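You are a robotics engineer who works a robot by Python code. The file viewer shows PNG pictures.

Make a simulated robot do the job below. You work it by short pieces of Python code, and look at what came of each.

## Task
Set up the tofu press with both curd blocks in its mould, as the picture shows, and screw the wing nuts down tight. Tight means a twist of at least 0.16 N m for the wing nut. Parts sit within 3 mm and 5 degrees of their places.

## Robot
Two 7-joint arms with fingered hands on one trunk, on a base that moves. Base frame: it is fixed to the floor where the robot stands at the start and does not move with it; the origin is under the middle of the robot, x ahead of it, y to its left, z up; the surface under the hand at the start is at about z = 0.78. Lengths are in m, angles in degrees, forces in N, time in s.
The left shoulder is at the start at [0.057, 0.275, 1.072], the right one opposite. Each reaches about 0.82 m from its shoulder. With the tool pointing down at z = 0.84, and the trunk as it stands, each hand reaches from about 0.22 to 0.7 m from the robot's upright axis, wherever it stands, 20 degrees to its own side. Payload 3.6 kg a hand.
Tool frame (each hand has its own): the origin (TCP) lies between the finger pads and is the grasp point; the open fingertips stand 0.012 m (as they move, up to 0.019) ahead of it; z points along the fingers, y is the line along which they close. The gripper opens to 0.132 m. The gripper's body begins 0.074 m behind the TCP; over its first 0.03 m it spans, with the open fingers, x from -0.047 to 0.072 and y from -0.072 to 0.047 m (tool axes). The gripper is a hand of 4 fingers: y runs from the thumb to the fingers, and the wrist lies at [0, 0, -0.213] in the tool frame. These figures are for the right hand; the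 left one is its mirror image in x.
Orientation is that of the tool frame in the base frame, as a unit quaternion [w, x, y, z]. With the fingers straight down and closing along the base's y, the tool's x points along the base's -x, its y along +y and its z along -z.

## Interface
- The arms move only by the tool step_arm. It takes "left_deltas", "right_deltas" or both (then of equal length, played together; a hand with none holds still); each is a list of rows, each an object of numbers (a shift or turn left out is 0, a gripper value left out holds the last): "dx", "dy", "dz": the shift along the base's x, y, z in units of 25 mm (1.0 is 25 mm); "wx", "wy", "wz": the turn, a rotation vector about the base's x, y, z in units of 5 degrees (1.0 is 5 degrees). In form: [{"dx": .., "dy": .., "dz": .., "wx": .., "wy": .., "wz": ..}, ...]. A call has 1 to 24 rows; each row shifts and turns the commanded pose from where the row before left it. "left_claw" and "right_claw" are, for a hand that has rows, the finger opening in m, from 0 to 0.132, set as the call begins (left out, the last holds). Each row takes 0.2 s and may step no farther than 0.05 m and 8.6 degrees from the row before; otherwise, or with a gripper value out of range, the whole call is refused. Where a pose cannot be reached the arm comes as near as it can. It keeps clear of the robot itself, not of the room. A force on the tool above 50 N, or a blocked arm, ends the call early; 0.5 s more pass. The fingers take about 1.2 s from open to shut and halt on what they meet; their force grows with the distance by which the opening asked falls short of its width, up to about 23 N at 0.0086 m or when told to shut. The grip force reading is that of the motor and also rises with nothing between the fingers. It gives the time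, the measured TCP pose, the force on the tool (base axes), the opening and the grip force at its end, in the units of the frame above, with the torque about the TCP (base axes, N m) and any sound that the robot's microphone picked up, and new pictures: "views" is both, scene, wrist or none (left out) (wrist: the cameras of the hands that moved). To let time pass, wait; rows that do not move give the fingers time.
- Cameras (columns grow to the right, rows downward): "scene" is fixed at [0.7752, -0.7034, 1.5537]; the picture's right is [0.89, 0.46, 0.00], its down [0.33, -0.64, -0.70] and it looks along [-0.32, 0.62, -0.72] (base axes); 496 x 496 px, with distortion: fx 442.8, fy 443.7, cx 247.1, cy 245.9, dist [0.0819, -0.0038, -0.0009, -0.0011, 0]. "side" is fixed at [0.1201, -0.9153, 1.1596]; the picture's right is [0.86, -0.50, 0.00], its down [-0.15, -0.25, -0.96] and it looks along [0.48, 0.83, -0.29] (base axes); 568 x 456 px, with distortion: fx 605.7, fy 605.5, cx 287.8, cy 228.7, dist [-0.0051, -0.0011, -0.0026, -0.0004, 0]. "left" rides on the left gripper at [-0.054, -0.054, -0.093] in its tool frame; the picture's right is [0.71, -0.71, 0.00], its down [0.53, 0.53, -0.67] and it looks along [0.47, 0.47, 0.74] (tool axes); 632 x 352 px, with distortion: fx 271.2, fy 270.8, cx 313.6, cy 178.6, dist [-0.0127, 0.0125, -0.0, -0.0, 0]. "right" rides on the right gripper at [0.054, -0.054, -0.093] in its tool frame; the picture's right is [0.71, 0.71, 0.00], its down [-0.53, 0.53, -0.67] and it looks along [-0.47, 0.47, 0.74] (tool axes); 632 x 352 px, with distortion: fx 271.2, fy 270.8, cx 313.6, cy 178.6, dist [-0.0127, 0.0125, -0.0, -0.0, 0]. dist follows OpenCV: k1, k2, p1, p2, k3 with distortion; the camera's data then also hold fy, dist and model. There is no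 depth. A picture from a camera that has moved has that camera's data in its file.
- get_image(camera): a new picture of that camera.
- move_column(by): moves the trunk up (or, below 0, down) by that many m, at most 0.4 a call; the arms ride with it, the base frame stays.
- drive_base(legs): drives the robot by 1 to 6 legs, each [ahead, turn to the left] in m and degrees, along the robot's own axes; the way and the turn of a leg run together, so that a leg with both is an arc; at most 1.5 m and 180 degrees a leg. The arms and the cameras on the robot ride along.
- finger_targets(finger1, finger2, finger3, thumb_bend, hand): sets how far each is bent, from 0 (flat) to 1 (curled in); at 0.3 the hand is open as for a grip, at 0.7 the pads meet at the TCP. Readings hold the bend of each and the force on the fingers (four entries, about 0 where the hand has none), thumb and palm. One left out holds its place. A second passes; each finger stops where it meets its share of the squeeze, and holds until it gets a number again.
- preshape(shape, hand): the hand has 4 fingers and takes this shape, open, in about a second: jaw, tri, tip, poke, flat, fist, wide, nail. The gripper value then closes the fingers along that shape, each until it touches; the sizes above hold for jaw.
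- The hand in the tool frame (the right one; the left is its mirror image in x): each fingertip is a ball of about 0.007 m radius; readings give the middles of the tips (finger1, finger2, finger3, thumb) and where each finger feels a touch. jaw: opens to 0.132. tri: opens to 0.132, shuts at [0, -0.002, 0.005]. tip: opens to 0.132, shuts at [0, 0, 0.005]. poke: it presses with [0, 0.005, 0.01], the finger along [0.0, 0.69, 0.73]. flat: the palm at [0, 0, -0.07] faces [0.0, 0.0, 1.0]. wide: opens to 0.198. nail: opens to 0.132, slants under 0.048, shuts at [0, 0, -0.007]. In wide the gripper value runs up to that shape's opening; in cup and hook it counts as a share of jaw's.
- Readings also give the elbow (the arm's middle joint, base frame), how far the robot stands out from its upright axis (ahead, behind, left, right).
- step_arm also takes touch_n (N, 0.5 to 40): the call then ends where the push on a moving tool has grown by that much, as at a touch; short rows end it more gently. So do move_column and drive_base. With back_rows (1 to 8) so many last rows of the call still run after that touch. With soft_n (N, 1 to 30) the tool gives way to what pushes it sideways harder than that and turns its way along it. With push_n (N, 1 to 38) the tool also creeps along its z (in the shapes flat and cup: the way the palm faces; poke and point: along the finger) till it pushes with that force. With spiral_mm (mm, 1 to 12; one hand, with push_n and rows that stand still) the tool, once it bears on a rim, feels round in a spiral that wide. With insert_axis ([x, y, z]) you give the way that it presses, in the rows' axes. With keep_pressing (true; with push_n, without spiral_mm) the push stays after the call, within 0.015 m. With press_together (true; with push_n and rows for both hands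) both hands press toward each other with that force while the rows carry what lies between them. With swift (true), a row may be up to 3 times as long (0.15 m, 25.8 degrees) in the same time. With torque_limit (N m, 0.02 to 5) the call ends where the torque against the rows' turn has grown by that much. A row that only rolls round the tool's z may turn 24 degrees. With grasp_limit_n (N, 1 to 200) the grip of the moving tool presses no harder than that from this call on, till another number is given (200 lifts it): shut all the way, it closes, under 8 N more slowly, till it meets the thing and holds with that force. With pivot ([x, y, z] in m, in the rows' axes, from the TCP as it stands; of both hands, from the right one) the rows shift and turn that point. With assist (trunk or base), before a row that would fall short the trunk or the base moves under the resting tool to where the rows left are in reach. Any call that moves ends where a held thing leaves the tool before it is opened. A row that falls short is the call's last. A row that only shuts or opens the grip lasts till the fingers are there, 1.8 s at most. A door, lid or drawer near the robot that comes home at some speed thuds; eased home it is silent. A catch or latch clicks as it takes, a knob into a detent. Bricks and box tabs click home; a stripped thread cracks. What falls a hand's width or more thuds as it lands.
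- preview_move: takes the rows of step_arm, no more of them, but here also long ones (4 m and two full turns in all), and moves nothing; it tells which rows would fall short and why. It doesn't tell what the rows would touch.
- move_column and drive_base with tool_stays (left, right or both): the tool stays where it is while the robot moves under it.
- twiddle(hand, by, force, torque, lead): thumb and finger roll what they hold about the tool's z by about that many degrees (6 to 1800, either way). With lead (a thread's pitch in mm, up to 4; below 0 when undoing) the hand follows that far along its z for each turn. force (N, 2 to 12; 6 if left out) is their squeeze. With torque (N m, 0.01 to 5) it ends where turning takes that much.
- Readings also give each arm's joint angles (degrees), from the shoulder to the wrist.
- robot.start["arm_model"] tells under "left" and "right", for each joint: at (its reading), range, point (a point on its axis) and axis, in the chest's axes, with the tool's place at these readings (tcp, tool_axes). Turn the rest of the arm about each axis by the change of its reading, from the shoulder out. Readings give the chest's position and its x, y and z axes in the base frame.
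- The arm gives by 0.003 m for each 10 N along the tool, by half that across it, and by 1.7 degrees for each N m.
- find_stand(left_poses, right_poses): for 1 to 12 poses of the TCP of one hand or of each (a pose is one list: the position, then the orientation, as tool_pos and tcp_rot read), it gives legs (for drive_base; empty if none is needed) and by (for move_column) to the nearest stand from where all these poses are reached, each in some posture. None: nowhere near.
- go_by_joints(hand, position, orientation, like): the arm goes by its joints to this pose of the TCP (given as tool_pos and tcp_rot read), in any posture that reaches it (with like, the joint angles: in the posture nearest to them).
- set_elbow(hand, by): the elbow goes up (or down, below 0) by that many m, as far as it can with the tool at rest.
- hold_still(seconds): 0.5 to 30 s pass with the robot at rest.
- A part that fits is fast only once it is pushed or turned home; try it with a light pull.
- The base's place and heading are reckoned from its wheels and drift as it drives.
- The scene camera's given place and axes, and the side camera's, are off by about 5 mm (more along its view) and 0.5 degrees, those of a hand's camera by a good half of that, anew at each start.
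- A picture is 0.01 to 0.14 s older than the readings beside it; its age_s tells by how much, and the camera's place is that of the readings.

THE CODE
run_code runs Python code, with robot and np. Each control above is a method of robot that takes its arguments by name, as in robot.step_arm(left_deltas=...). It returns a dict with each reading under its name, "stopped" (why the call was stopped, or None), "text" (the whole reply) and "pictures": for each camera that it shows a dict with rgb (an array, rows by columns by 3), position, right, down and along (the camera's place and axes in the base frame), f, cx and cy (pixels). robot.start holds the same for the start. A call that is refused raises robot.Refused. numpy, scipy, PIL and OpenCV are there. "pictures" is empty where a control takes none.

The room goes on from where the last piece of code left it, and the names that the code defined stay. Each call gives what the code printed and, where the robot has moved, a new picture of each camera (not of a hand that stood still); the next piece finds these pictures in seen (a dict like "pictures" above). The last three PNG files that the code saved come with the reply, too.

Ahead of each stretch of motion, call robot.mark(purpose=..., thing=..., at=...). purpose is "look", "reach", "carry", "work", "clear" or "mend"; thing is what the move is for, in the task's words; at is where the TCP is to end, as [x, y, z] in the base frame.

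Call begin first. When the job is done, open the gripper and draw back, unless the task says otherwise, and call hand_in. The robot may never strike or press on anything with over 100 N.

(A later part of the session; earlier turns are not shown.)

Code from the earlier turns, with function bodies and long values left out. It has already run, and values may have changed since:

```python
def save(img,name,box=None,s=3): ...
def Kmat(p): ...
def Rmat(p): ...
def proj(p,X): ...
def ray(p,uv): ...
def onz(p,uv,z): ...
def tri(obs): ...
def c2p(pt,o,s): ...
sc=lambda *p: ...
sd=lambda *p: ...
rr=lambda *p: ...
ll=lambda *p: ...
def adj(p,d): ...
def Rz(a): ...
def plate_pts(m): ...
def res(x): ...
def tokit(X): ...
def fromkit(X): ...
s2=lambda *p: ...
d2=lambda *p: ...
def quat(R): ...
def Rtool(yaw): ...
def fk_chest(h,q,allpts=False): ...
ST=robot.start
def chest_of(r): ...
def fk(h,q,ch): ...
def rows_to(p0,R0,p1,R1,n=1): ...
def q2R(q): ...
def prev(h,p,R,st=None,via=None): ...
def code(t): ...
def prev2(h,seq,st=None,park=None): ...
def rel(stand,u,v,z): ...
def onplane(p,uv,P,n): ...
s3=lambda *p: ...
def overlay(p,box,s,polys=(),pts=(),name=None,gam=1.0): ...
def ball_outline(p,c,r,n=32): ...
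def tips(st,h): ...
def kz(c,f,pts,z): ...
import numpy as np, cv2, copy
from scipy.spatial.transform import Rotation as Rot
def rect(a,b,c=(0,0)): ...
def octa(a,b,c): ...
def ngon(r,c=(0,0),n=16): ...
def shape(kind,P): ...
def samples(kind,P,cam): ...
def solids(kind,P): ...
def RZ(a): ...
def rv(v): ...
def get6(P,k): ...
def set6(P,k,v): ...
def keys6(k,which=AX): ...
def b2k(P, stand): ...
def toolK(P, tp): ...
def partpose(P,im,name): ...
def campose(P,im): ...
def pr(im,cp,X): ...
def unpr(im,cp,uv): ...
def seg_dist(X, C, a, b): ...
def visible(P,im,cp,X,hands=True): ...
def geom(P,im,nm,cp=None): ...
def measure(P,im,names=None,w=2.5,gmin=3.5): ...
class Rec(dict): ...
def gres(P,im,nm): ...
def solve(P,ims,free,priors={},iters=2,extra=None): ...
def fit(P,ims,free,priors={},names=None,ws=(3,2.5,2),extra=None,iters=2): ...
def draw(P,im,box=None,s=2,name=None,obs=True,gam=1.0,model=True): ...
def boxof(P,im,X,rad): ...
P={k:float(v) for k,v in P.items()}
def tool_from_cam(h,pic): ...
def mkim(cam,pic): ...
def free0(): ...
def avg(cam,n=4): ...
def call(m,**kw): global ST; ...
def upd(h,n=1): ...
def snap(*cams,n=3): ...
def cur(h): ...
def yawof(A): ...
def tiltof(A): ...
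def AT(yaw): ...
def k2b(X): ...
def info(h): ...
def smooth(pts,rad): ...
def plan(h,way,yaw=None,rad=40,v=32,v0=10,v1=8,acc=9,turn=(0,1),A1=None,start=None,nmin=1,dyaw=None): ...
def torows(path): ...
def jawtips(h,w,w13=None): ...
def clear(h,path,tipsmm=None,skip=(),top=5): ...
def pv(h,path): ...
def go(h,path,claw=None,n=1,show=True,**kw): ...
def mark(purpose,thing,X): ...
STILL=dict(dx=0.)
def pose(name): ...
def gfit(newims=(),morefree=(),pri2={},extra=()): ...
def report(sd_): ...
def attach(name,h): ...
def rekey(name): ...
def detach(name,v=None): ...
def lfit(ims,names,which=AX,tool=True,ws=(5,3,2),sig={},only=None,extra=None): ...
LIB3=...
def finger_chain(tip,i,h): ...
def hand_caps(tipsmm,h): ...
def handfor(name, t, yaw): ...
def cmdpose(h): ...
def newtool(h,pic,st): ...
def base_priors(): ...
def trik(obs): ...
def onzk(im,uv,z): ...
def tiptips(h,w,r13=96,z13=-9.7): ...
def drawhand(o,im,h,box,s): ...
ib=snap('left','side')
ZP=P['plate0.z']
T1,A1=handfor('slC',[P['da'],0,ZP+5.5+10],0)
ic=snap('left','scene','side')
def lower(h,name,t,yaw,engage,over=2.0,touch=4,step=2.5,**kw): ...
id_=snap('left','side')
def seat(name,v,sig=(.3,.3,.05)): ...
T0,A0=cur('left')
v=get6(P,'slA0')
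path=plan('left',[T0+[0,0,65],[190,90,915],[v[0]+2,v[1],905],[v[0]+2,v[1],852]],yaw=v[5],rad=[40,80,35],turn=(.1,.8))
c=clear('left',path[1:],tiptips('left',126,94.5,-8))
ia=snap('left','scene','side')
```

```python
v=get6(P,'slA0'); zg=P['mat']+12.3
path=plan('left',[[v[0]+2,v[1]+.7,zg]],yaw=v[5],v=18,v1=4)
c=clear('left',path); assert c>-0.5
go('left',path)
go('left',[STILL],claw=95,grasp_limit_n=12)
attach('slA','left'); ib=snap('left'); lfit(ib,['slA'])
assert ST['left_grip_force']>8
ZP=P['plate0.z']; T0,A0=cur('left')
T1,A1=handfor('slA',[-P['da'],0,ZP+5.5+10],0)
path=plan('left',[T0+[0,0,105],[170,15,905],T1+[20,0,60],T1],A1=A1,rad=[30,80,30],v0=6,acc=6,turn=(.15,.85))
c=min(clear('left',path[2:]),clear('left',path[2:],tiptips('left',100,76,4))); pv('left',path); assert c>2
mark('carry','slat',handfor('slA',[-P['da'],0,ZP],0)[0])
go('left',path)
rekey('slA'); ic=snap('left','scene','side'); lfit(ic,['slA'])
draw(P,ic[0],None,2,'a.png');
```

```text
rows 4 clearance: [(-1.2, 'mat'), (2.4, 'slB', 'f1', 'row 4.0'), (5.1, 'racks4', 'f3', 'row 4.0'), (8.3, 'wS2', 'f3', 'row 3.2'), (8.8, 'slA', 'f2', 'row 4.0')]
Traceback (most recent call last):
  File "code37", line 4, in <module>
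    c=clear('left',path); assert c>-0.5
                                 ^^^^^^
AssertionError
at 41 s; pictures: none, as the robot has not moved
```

```python
LIB3=LIB3.replace("(c[2],c[3],7.5)]","(c[2],c[3]-[0,0,2.2],7.5)]"); exec(LIB3)
c=clear('left',path); assert c>0
go('left',path)
go('left',[STILL],claw=95,grasp_limit_n=12)
attach('slA','left'); ib=snap('left'); lfit(ib,['slA'])
assert ST['left_grip_force']>8
ZP=P['plate0.z']; T0,A0=cur('left')
T1,A1=handfor('slA',[-P['da'],0,ZP+5.5+10],0)
path=plan('left',[T0+[0,0,105],[170,15,905],T1+[20,0,60],T1],A1=A1,rad=[30,80,30],v0=6,acc=6,turn=(.15,.85))
c=min(clear('left',path[2:]),clear('left',path[2:],tiptips('left',100,76,4))); pv('left',path); assert c>2
mark('carry','slat',handfor('slA',[-P['da'],0,ZP],0)[0])
go('left',path)
rekey('slA'); ic=snap('left','scene','side'); lfit(ic,['slA'])
draw(P,ic[0],None,2,'a.png');
```

```text
rows 4 clearance: [(1.0, 'mat'), (4.6, 'slB', 'f1', 'row 4.0'), (6.4, 'racks4', 'f3', 'row 4.0'), (8.3, 'wS2', 'f3', 'row 3.2'), (8.8, 'slA', 'f2', 'row 4.0')]
left t=42.0 stop: None | K [201.  262.4 801.8] yaw 0.18 tilt [ 0.09 -0.08] read-cam [ 0.3 -0.   0.1] | F [-0.2  0.1 -0.3] M [0.03 0.02 0.  ] w 0.1259 grip 0.2 [0.0, 0.1, 0.0, 0.0, 0.0, 0.1]
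   tips [[-95.5, -0.6, -9.0], [0.0, 68.5, 6.0], [94.7, -0.7, -8.4], [0.2, -70.4, 4.6]] q [81.5, 56.8, -78.0, 89.0, -88.8, 80.5, -41.2]
    {"left joints allow a turn about the tool's z of": [130.0, -210.0]}
left t=43.3 stop: None | K [200.9 261.6 802. ] yaw 0.18 tilt [ 0.   -0.12] read-cam [-0.1 -0.1  0.2] | F [-0.4 -0.1  0.3] M [-0.   -0.07  0.03] w 0.1005 grip 12.2 [0.9, 11.3, 0.0, 0.0, 11.3, 0.1]
   tips [[-89.9, 0.5, -2.5], [0.1, 57.1, 4.9], [85.0, 0.6, 0.1], [0.0, -58.2, 6.0]] q [81.5, 56.8, -78.0, 89.0, -88.8, 80.4, -41.1]
    {'left_mean force': [0.11, -0.06, 0.11], 'left_touch': [[-0.0884, -0.0002, 0.0019], [0.0, 0.0518, 0.0048], None, [0.0, -0.0538, 0.0033]], 'right_mean force': [-0.25, 0.02, -0.12], "left joints allow a turn about the tool's z of": [130.0, -210.0]}
slA par [ -1.83  -1.71 -11.56   0.2    0.08   0.05] sd [0.2  0.15 0.31 0.39 0.58 0.22] | K [199.5  259.81 790.14] tilt [ 0.21 -0.1 ] yaw 0.13 nobs [348]
 tool corr [array([ 0.37, -0.1 , -0.34,  0.01, -0.07, -0.11])] med 0.10 581
  rows 19 clearance: [(3.0, 'post1', 'slA', 'row 19.0'), (8.5, 'wS2', 'f3', 'row 0.0'), (12.1, 'plate5', 'slA', 'row 19.0'), (19.1, 'racks4', 'f3', 'row 0.0'), (22.5, 'slB', 'f1', 'row 0.0')]
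  rows 19 clearance: [(3.0, 'post1', 'slA', 'row 19.0'), (8.1, 'wS2', 'f3', 'row 0.0'), (12.1, 'plate5', 'slA', 'row 19.0'), (15.4, 'racks4', 'f3', 'row 0.0'), (16.1, 'slB', 'f1', 'row 0.0')]
  preview: every row is in reach
left t=47.9 stop: None | K [-23.5   2.1 843.8] yaw 0.01 tilt [-0.54  0.08] read-cam [-0.8  0.1  1. ] | F [-0.   0.2 -0.3] M [-0.02  0.01 -0.01] w 0.1055 grip 11.8 [0.1, 10.3, 0.1, 0.0, 10.4, 0.0]
   tips [[-78.9, -0.3, 2.7], [0.1, 57.1, 4.9], [80.6, 0.3, 1.7], [0.0, -58.2, 6.0]] q [97.5, 26.4, -78.6, 117.1, -87.7, 82.5, 20.0]
    {'left_touch': [None, [-0.0001, 0.0527, 0.0053], None, [0.0001, -0.0536, 0.0062]], "left joints allow a turn about the tool's z of": [190.0, -150.0]}
slA par [ -1.62  -1.72 -11.1    0.12   0.05  -0.08] sd [0.14 0.08 0.19 0.23 0.64 0.15] | K [-25.19   0.23 833.22] tilt [-0.45  0.07] yaw -0.05 nobs [318, 11, 4]
 tool corr [array([-0.04, -0.03,  0.53, -0.02, -0.05,  0.02])] med 0.12 837
at 48 s; pictures: scene, left, side, a.png
```

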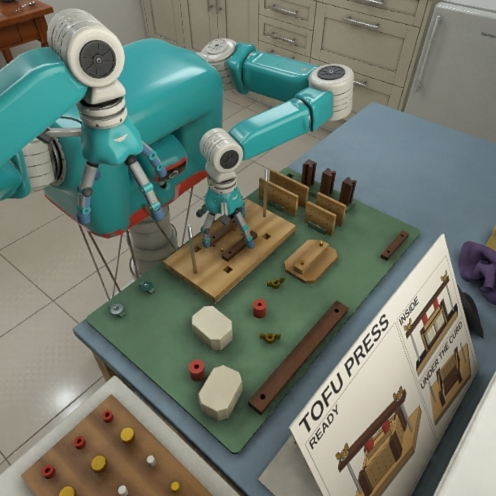

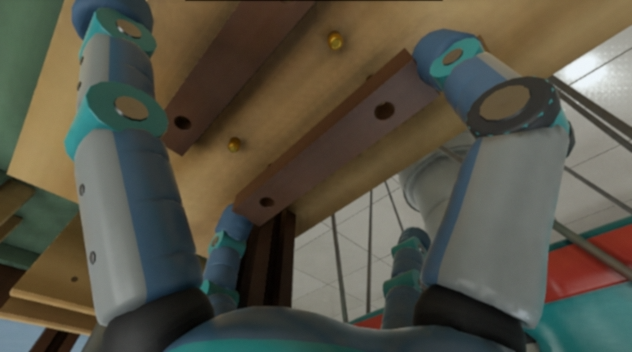

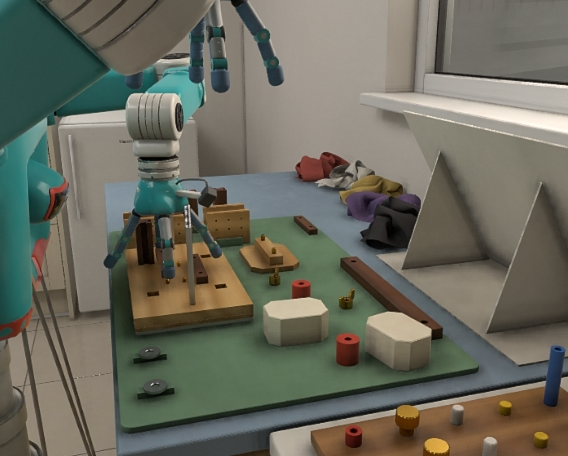

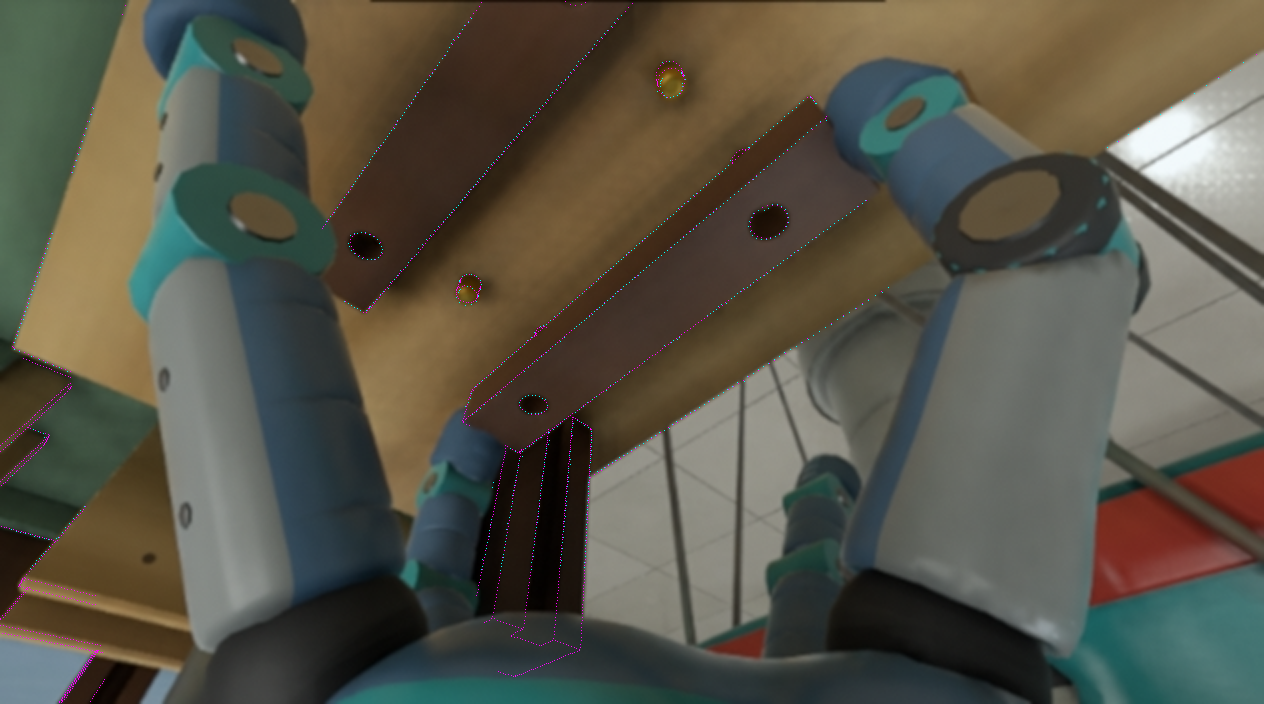

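```python
r=lower('left','slA',[-P['da'],0,ZP],0,5.5,over=3)
rekey('slA'); id_=snap('left','side'); lfit(id_,['slA'])
draw(P,id_[0],None,2,'a.png');
```

```text
left t=49.9 stop: stopped in row 7 (left hand): the force on the tool changed by as much as was asked; the commanded pose now lies on the row's line, as far along as the tool got | K [-22.2   1.1 828.2] yaw 0.06 tilt [0.06 0.08] read-cam [-0.1  0.5  0.9] | F [-1.9 -0.2  2.9] M [-0.04  0.02  0.02] w 0.1054 grip 12.1 [0.0, 11.3, 0.0, 0.0, 10.8, 0.0]
   tips [[-78.9, -0.3, 2.7], [0.1, 57.1, 4.9], [80.6, 0.3, 1.7], [-0.1, -58.4, 5.6]] q [96.3, 25.4, -80.3, 116.2, -89.6, 81.9, 19.9]
    {'left_touch': [None, [0.0003, 0.0519, 0.0054], None, [0.0009, -0.054, 0.0044]], "left joints allow a turn about the tool's z of": [190.0, -150.0], 'stopped in row 7 (left hand)': "the force on the tool changed by as much as was asked; the commanded pose now lies on the row's line, as far along as the tool got"}
slA par [ -1.91  -1.72 -10.78  -0.     0.03  -0.07] sd [0.14 0.09 0.19 0.23 0.63 0.14] | K [-24.34  -0.38 817.82] tilt [0.01 0.06] yaw -0.04 nobs [306, 5]
 tool corr [array([-0.19,  0.24,  0.37, -0.05, -0.04, -0.03])] med 0.13 765
at 50 s; pictures: scene, left, side, a.png
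```

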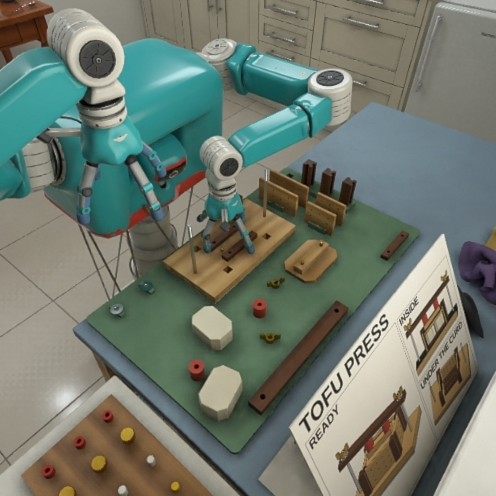

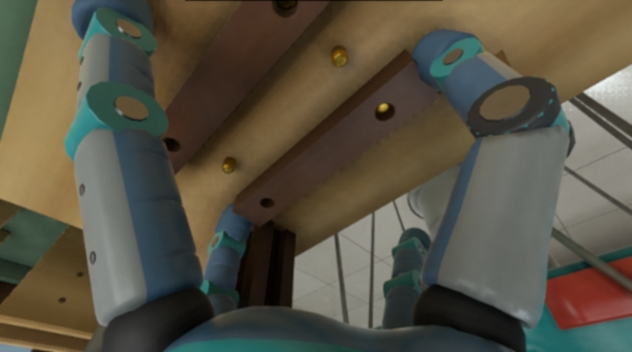

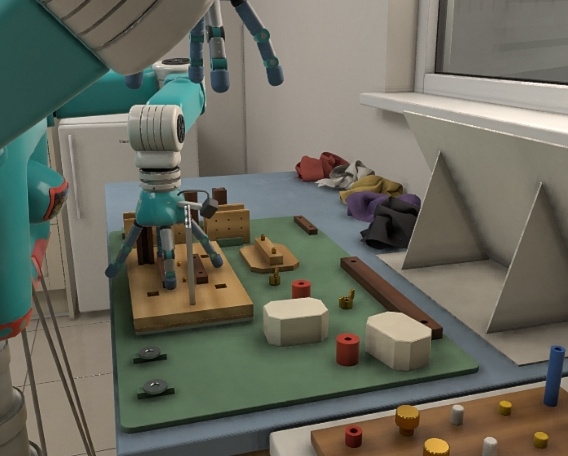

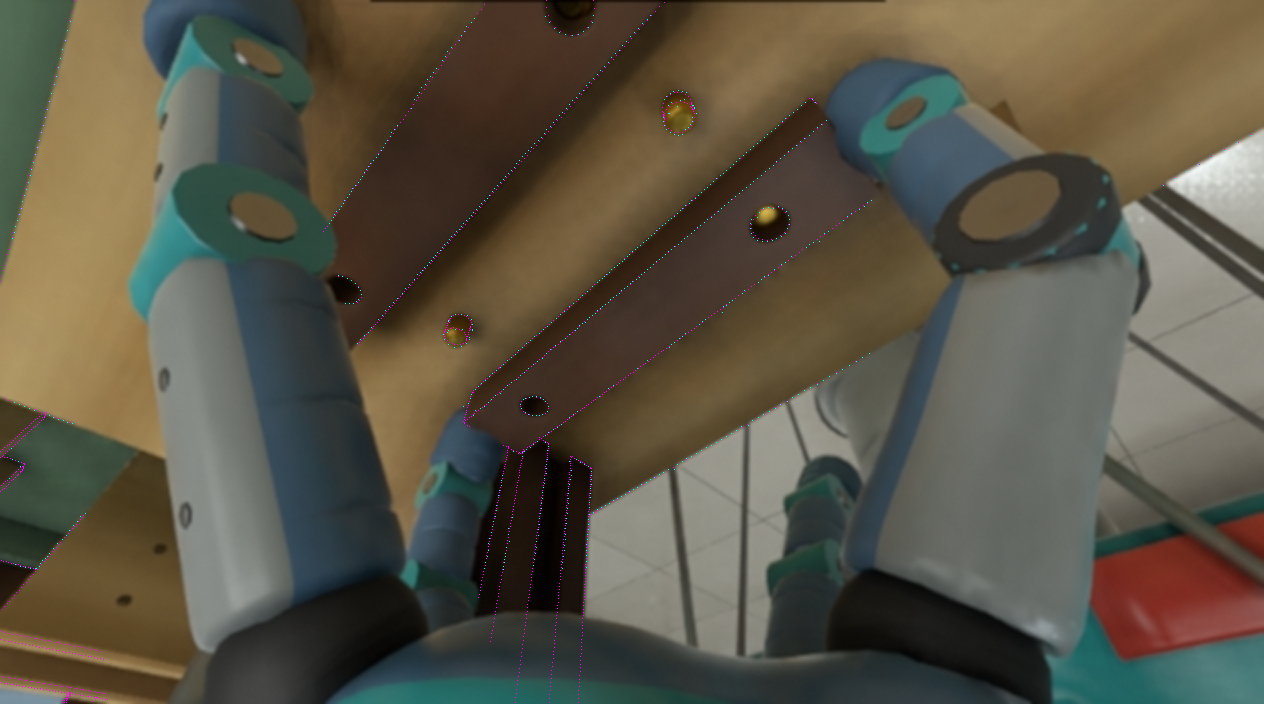

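```python
seat('slA',[-P['da'],0,P['plate0.z'],0,0,0])
T0,A0=cur('left'); v=get6(P,'slB0'); print(cmdpose('left')-T0)
path=plan('left',[T0+[2,0,80],[190,20,915],[v[0]-8,v[1]-15,905],[v[0],v[1],852]],yaw=v[5],rad=[30,100,40],turn=(.1,.8))
c=clear('left',path[1:],tiptips('left',120,94,-7)); pv('left',path); assert c>3
mark('reach','slat',np.r_[v[:2],802])
go('left',[STILL]+torows(path),claw=120)
ia=snap('left','scene','side'); lfit(ia,['slB'],which=('x','y','rz')); lfit(ia[1:],['slC','slA','post1'],which=('x','y','z','rz'),tool=False)
draw(P,ia[0],None,2,'a.png');
```

```text
[-0.4746  0.7441 -0.6262]
  rows 19 clearance: [(5.7, 'post1', 'f2', 'row 0.0'), (9.6, 'slA', 'f4', 'row 0.0'), (12.8, 'obst3', 'f1', 'row 19.0'), (15.2, 'plate', 'f4', 'row 0.0'), (31.4, 'slC', 'f4', 'row 0.0')]
  preview: every row is in reach
left t=55.7 stop: None | K [289.4 262.5 851.8] yaw 0.10 tilt [0.13 0.09] read-cam [-0.2 -0.2  1. ] | F [-0.3 -0.1  0.6] M [-0.    0.01  0.03] w 0.1198 grip 0.0 [0.1, 0.0, 0.0, 0.0, 0.0, 0.1]
   tips [[-96.2, 0.0, -9.2], [0.6, 65.4, 5.7], [95.6, -0.4, -9.6], [0.4, -67.5, 4.5]] q [88.6, 43.7, -75.8, 57.1, -86.1, 88.2, -58.7]
    {"left joints allow a turn about the tool's z of": [110.0, -230.0]}
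slB par [289.05 261.88 789.55   0.     0.    -0.01] sd [0.1  0.13 0.   0.   0.   0.11] | K [289.05 261.88 789.55] tilt [-0.  0.] yaw -0.01 nobs [318, 20, 36]
 tool corr [array([-0.26, -0.09, -0.69, -0.08, -0.05, -0.07])] med 0.11 608
slC par [ 24.77  -0.07 817.3    0.     0.    -0.44] sd [0.16 0.72 0.3  0.   0.   0.25] | K [ 24.77  -0.07 817.3 ] tilt [-0.  0.] yaw -0.44 nobs [16, 30]
slA par [-24.39   0.08 817.44   0.     0.     0.22] sd [0.17 1.01 0.38 0.   0.   0.3 ] | K [-24.39   0.08 817.44] tilt [-0.  0.] yaw 0.22 nobs [17, 31]
post1 par [-48.8   68.41 817.42   0.     0.    -1.47] sd [0.1  0.72 0.33 0.   0.   0.48] | K [-48.8   68.41 817.42] tilt [-0.  0.] yaw -1.47 nobs [8, 124]
at 56 s; pictures: scene, left, side, a.png
```

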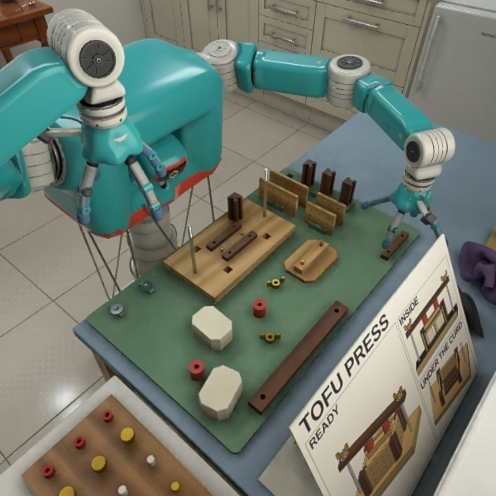

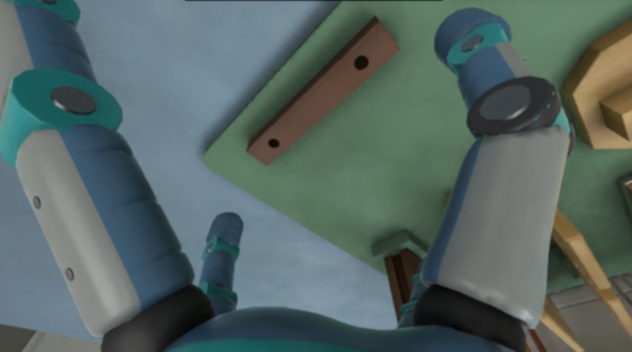

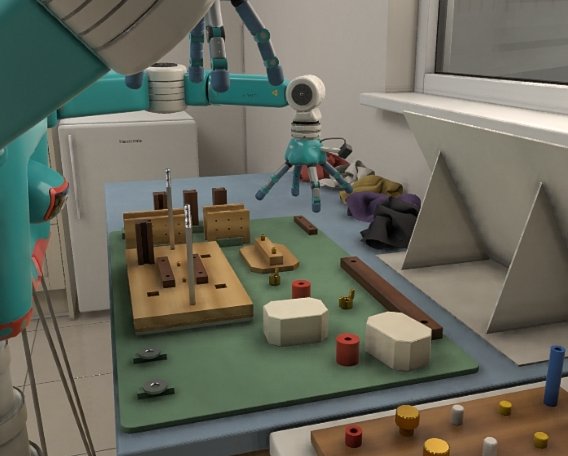

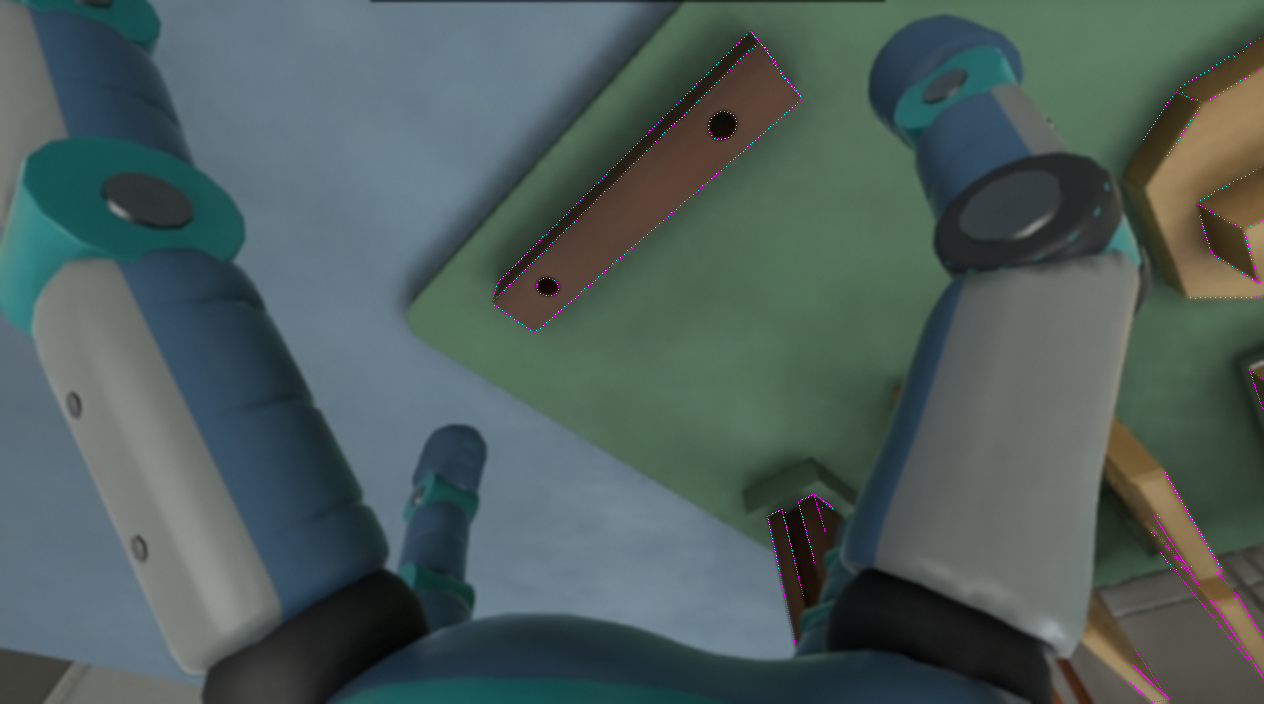

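```python
v=get6(P,'slB0'); zg=P['mat']+12.6
path=plan('left',[[v[0],v[1]+1,zg]],yaw=v[5],v=18,v1=4)
c=clear('left',path); assert c>0
go('left',path)
go('left',[STILL],claw=95,grasp_limit_n=12)
attach('slB','left'); ib=snap('left'); lfit(ib,['slB'])
assert ST['left_grip_force']>8
ZP=P['plate0.z']; T0,A0=cur('left')
T1,A1=handfor('slB',[0,0,ZP+5.5+12],0)
path=plan('left',[T0+[-5,-5,85],[180,15,900],T1+[15,0,50],T1],A1=A1,rad=[50,90,28],v0=6,acc=6,turn=(.15,.85))
c=min(clear('left',path[2:]),clear('left',path[2:],tiptips('left',100,76,4))); pv('left',path); assert c>2
mark('carry','slat',handfor('slB',[0,0,ZP],0)[0])
go('left',path)
rekey('slB'); ic=snap('left','scene','side'); lfit(ic,['slB'])
draw(P,ic[0],None,2,'a.png');
```

```text
rows 4 clearance: [(1.6, 'mat'), (6.0, 'slB', 'f2', 'row 3.8'), (7.1, 'obst3', 'f1', 'row 1.0'), (32.0, 'wS2', 'f3', 'row 4.0'), (48.9, 'racks4', 'f3', 'row 4.0')]
left t=56.9 stop: None | K [288.3 262.4 801.1] yaw 0.16 tilt [0.25 0.07] read-cam [ 0.2 -0.1  0.4] | F [-0.3  0.2  0.6] M [-0.    0.01 -0.01] w 0.1198 grip 0.0 [0.0, 0.0, 0.0, 0.1, 0.0, 0.0]
   tips [[-96.2, 0.0, -9.2], [0.6, 65.4, 5.7], [95.6, -0.4, -9.6], [0.4, -67.5, 4.5]] q [84.5, 41.9, -76.9, 56.3, -87.9, 83.6, -59.0]
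    {"left joints allow a turn about the tool's z of": [110.0, -230.0]}
left t=58.0 stop: None | K [288.6 262.2 802. ] yaw 0.06 tilt [0.13 0.11] read-cam [-0.1 -0.2 -0. ] | F [-0.4  0.2  0.1] M [-0.02 -0.03 -0.03] w 0.1026 grip 12.1 [0.1, 11.0, 0.0, 0.1, 11.0, 0.0]
   tips [[-89.0, 0.1, -3.7], [-0.4, 57.2, 6.9], [89.3, 0.8, -3.6], [0.5, -56.2, 5.9]] q [84.5, 42.0, -76.9, 56.3, -87.9, 83.6, -59.0]
    {'left_mean force': [0.19, 0.03, 0.17], 'left_touch': [None, [0.0, 0.053, 0.0057], None, [0.0005, -0.0527, 0.0063]], 'right_mean force': [0.14, 0.15, -0.2], "left joints allow a turn about the tool's z of": [110.0, -230.0]}
slB par [  0.5   -0.29 -12.24  -0.55  -0.08   0.23] sd [0.17 0.11 0.28 0.36 0.58 0.19] | K [288.86 262.19 789.79] tilt [-0.41  0.03] yaw 0.29 nobs [351]
 tool corr [array([-0.23,  0.25, -0.01, -0.  , -0.  ,  0.  ])] med 0.07 428
  rows 18 clearance: [(8.5, 'slA', 'slB', 'row 18.0'), (8.7, 'slC', 'slB', 'row 18.0'), (13.8, 'plate2', 'slB', 'row 18.0'), (16.6, 'obst3', 'f1', 'row 0.0'), (24.6, 'mat')]
  rows 18 clearance: [(8.5, 'slA', 'slB', 'row 18.0'), (8.7, 'slC', 'slB', 'row 18.0'), (13.8, 'plate2', 'slB', 'row 18.0'), (24.6, 'mat'), (27.4, 'post1', 'slB', 'row 18.0')]
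  preview: every row is in reach
left t=62.7 stop: None | K [ -1.    0.4 846.2] yaw -0.45 tilt [0.16 0.04] read-cam [-0.2  0.5  0.5] | F [ 0.5 -0.4  0.5] M [-0.01  0.06  0.01] w 0.1073 grip 11.8 [0.1, 10.0, 0.0, 0.0, 9.9, 0.0]
   tips [[-76.3, -0.3, 3.6], [-0.4, 57.2, 6.9], [75.8, 0.2, 3.4], [-0.7, -56.1, 6.5]] q [96.7, 26.2, -78.0, 112.4, -87.5, 84.2, 14.9]
    {'left_touch': [None, [0.0003, 0.0531, 0.006], None, [0.0002, -0.0524, 0.0064]], "left joints allow a turn about the tool's z of": [180.0, -160.0]}
slB par [  0.58  -0.52 -11.93  -0.52  -0.03   0.13] sd [0.16 0.07 0.21 0.27 0.67 0.16] | K [ -0.46  -0.54 834.48] tilt [-0.31 -0.01] yaw -0.38 nobs [329, 8, 2]
 tool corr [array([ 0.01, -0.48,  0.2 ,  0.05, -0.03, -0.06])] med 0.12 1159
at 63 s; pictures: scene, left, side, a.png
```

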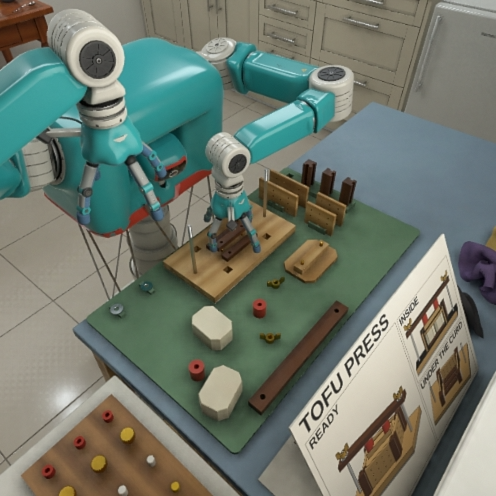

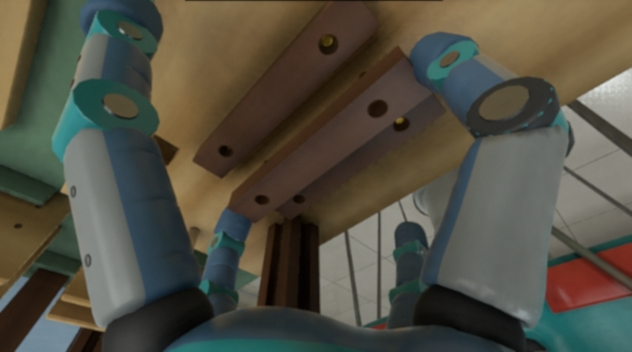

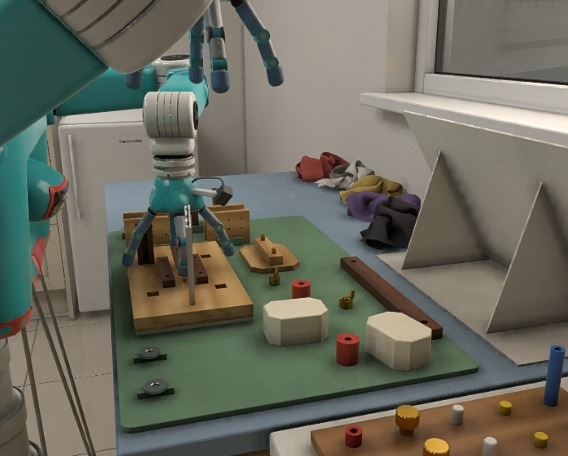

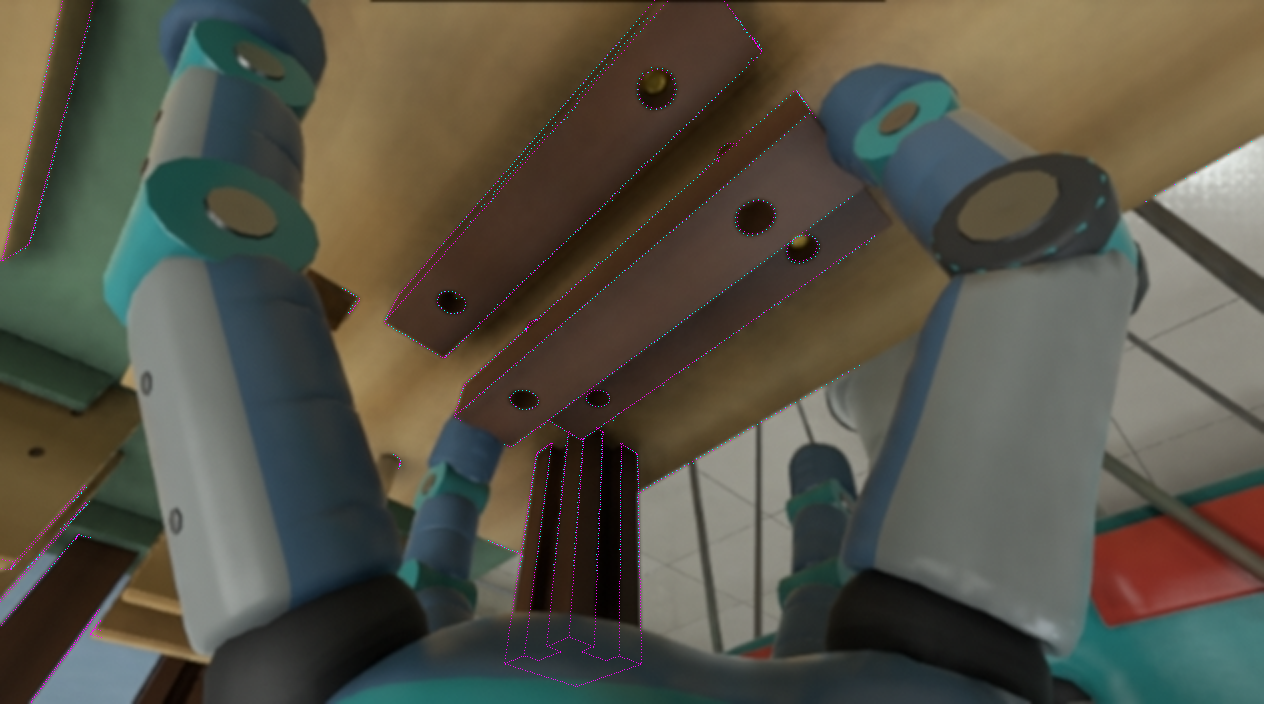

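```python
r=lower('left','slB',[0,0,ZP],0,5.5,over=3)
rekey('slB'); id_=snap('left','side'); lfit(id_,['slB'])
draw(P,id_[0],None,2,'a.png');
```

```text
left t=64.9 stop: stopped in row 7 (left hand): the force on the tool changed by as much as was asked; the commanded pose now lies on the row's line, as far along as the tool got | K [  0.4   0.4 829.1] yaw -0.38 tilt [ 0.46 -0.  ] read-cam [-0.6  0.   0.3] | F [-2.1  1.1  3.5] M [-0.04  0.04  0.  ] w 0.1074 grip 11.8 [0.0, 10.4, 0.1, 0.1, 9.9, 0.1]
   tips [[-76.3, -0.3, 3.6], [-0.4, 57.2, 6.9], [75.8, 0.2, 3.4], [-0.7, -56.1, 6.5]] q [95.2, 25.4, -79.8, 111.9, -89.6, 83.2, 14.8]
    {'left_touch': [None, [0.0003, 0.0526, 0.0055], None, [0.0003, -0.0532, 0.0058]], "left joints allow a turn about the tool's z of": [180.0, -150.0], 'stopped in row 7 (left hand)': "the force on the tool changed by as much as was asked; the commanded pose now lies on the row's line, as far along as the tool got"}
slB par [  1.18  -0.89 -10.17  -2.06  -1.03   0.92] sd [0.19 0.14 0.26 0.28 0.6  0.17] | K [  1.33  -0.59 818.87] tilt [-1.59 -1.03] yaw 0.50 nobs [255, 4]
 tool corr [array([-0.25, -0.21, -0.1 ,  0.02, -0.01, -0.04])] med 0.14 983
at 65 s; pictures: scene, left, side, a.png
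```

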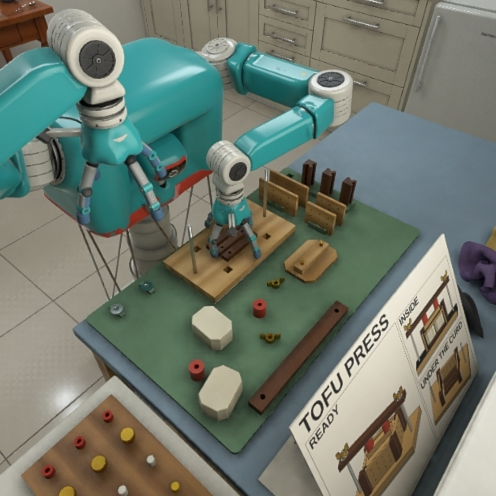

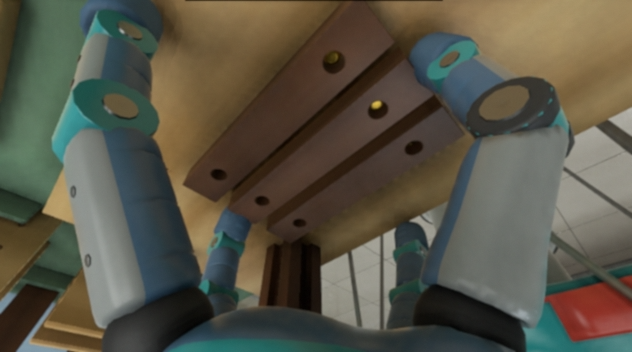

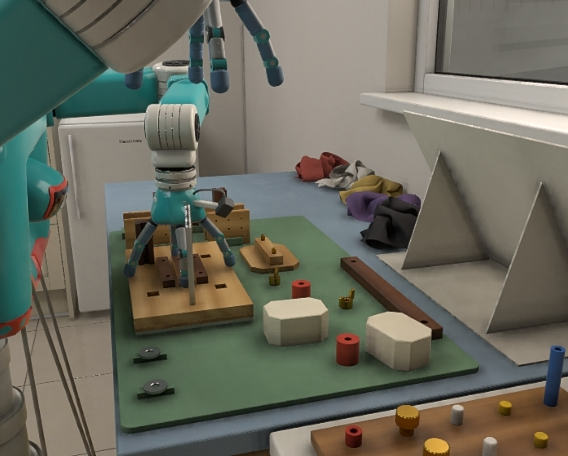

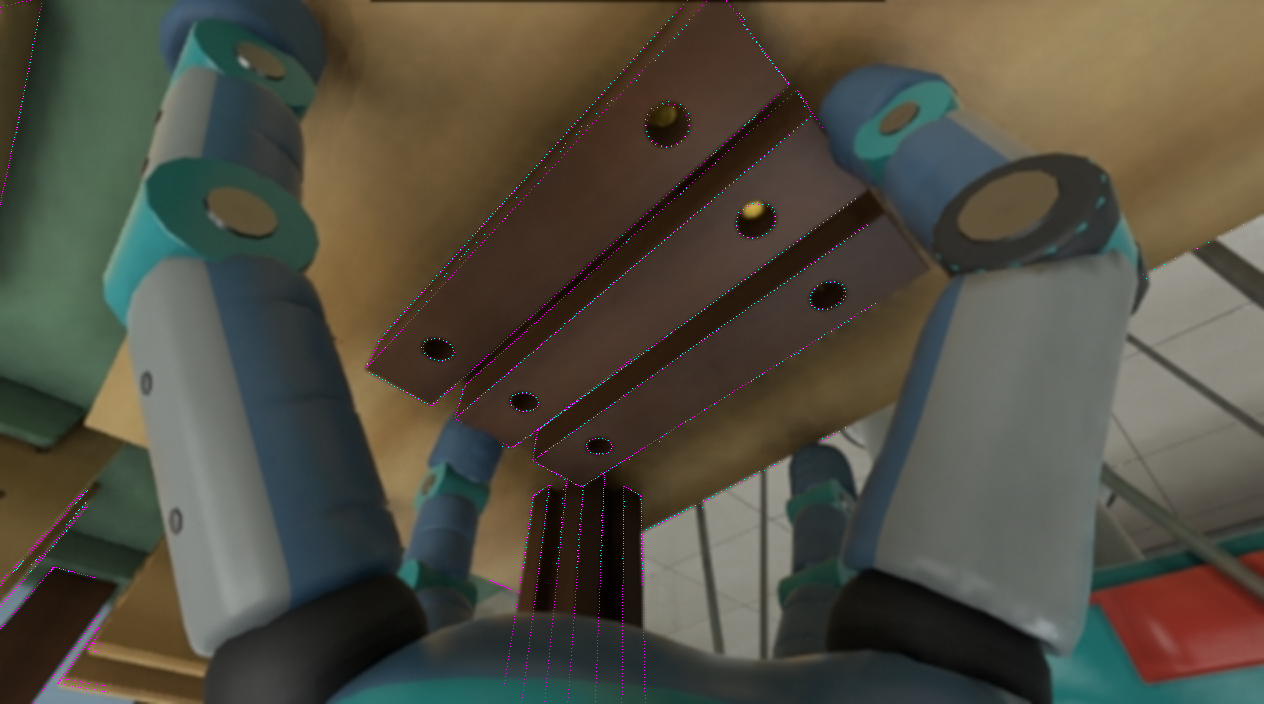

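```python
seat('slB',[0,0,P['plate0.z'],0,0,0])
T0,A0=cur('left')
mark('clear','slat',T0+[10,0,85])
call('preshape',shape='jaw',hand='left'); upd('left'); info('left')
path=plan('left',[T0+[2,0,45],T0+[45,5,105]],rad=30,v1=14)
c=clear('left',path[1:],jawtips('left',132)); assert c>3
go('left',path)
ij=snap('left','scene','side'); lfit(ij,['slB'],which=('x','y','z','rx','rz'))
v=get6(P,'post20')
path=plan('left',[[85,130,965],[v[0]+15,v[1]-25,965],[v[0]-1,v[1],912]],yaw=90,rad=[70,35],v0=14,turn=(0,.85))
c=min(clear('left',path[:5],jawtips('left',132)),clear('left',path,jawtips('left',37))); pv('left',path); assert c>5
mark('reach','corner post',[v[0],v[1],863])
go('left',path,claw=37)
ia=snap('left','scene','side'); lfit(ia,['post2'],which=('x','y','rx','ry','rz'))
draw(P,ia[0],None,2,'a.png'); draw(P,ij[0],None,2,'b.png');
```

```text
left t=65.8 stop: None | K [  0.1  -0.  828.4] yaw -0.42 tilt [0.5  0.01] read-cam [ 0.  -0.3  0.4] | F [0.3 0.8 1.8] M [-0.06 -0.   -0.06] w 0.1302 grip 0.0 [0.0, 0.1, 0.0, 0.0, 1.1, 0.0]
   tips [[-72.0, -0.1, 4.8], [0.7, 71.6, 5.6], [72.8, 0.6, 5.0], [0.3, -69.6, 6.6]] q [95.2, 25.4, -79.8, 112.0, -89.7, 83.2, 14.9]
    {'left_touch': [None, None, None, [-0.0005, -0.0691, 0.0117]]}
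  rows 5 clearance: [(12.0, 'plate', 'f4', 'row 0.0'), (14.2, 'slA', 'f4', 'row 0.0'), (14.2, 'slB', 'f4', 'row 0.0'), (14.2, 'slC', 'f4', 'row 0.0'), (28.7, 'post1', 'f2', 'row 0.0')]
left t=67.8 stop: None | K [ 44.8   6.1 933.7] yaw 0.03 tilt [ 0.17 -0.15] read-cam [-0.3 -0.1  0.1] | F [-0.3 -0.6  0.8] M [-0.02 -0.01  0.05] w 0.1314 grip 0.1 [0.1, 0.0, 0.0, 0.0, 0.0, 0.1]
   tips [[-72.0, -0.1, 4.8], [-0.6, 73.7, 6.6], [72.8, 0.6, 5.0], [-0.4, -72.7, 5.0]] q [103.1, 30.3, -70.6, 103.3, -77.8, 91.7, 4.9]
    {"left joints allow a turn about the tool's z of": [170.0, -230.0]}
slB par [  0.42  -0.06 817.59  -0.01   0.    -0.31] sd [0.12 0.09 0.16 0.18 0.   0.18] | K [  0.42  -0.06 817.59] tilt [-0.01  0.  ] yaw -0.31 nobs [167, 2, 17]
 tool corr [array([-0.3 , -0.54,  0.02, -0.  , -0.13, -0.03])] med 0.18 1236
  rows 4 clearance: [(24.4, 'plate8', 'f2', 'row 2.5'), (51.7, 'post1', 'f3', 'row 2.0'), (94.0, 'slA', 'f3', 'row 0.0'), (95.1, 'wL1', 'f2', 'row 4.0'), (95.3, 'slC', 'f4', 'row 0.0')]
  rows 15 clearance: [(31.0, 'plate8', 'f3', 'row 6.2'), (31.1, 'post2', 'f4', 'row 15.0'), (35.8, 'post3', 'f4', 'row 15.0'), (60.2, 'wL2', 'f3', 'row 15.0'), (62.2, 'post1', 'f3', 'row 0.0')]
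  preview: every row is in reach
left t=71.6 stop: None | K [ -0.8 312.2 911.8] yaw 89.95 tilt [-0.11  0.24] read-cam [0.7 0.7 1.1] | F [-0.3 -0.4  0.2] M [0.01 0.01 0.  ] w 0.0369 grip 0.1 [0.0, 0.0, 0.0, 0.0, 0.0, 0.0]
   tips [[-24.7, 0.3, 4.7], [-0.1, 25.0, 5.4], [25.5, -1.2, 5.1], [-0.3, -25.0, 4.6]] q [87.6, 92.5, -71.8, 137.0, -74.6, 83.9, 63.3]
    {"left joints allow a turn about the tool's z of": [230.0, -110.0]}
post2 par [ -1.02 312.19 802.86  -0.06   0.09  -0.33] sd [0.18 0.17 0.   0.16 0.17 0.34] | K [ -1.02 312.19 802.86] tilt [-0.06  0.09] yaw -0.33 nobs [169, 6, 22]
 tool corr [array([-1.46,  0.41, -0.36, -0.13, -0.  , -0.05])] med 0.28 1038
at 72 s; pictures: scene, left, side, a.png, b.png
```

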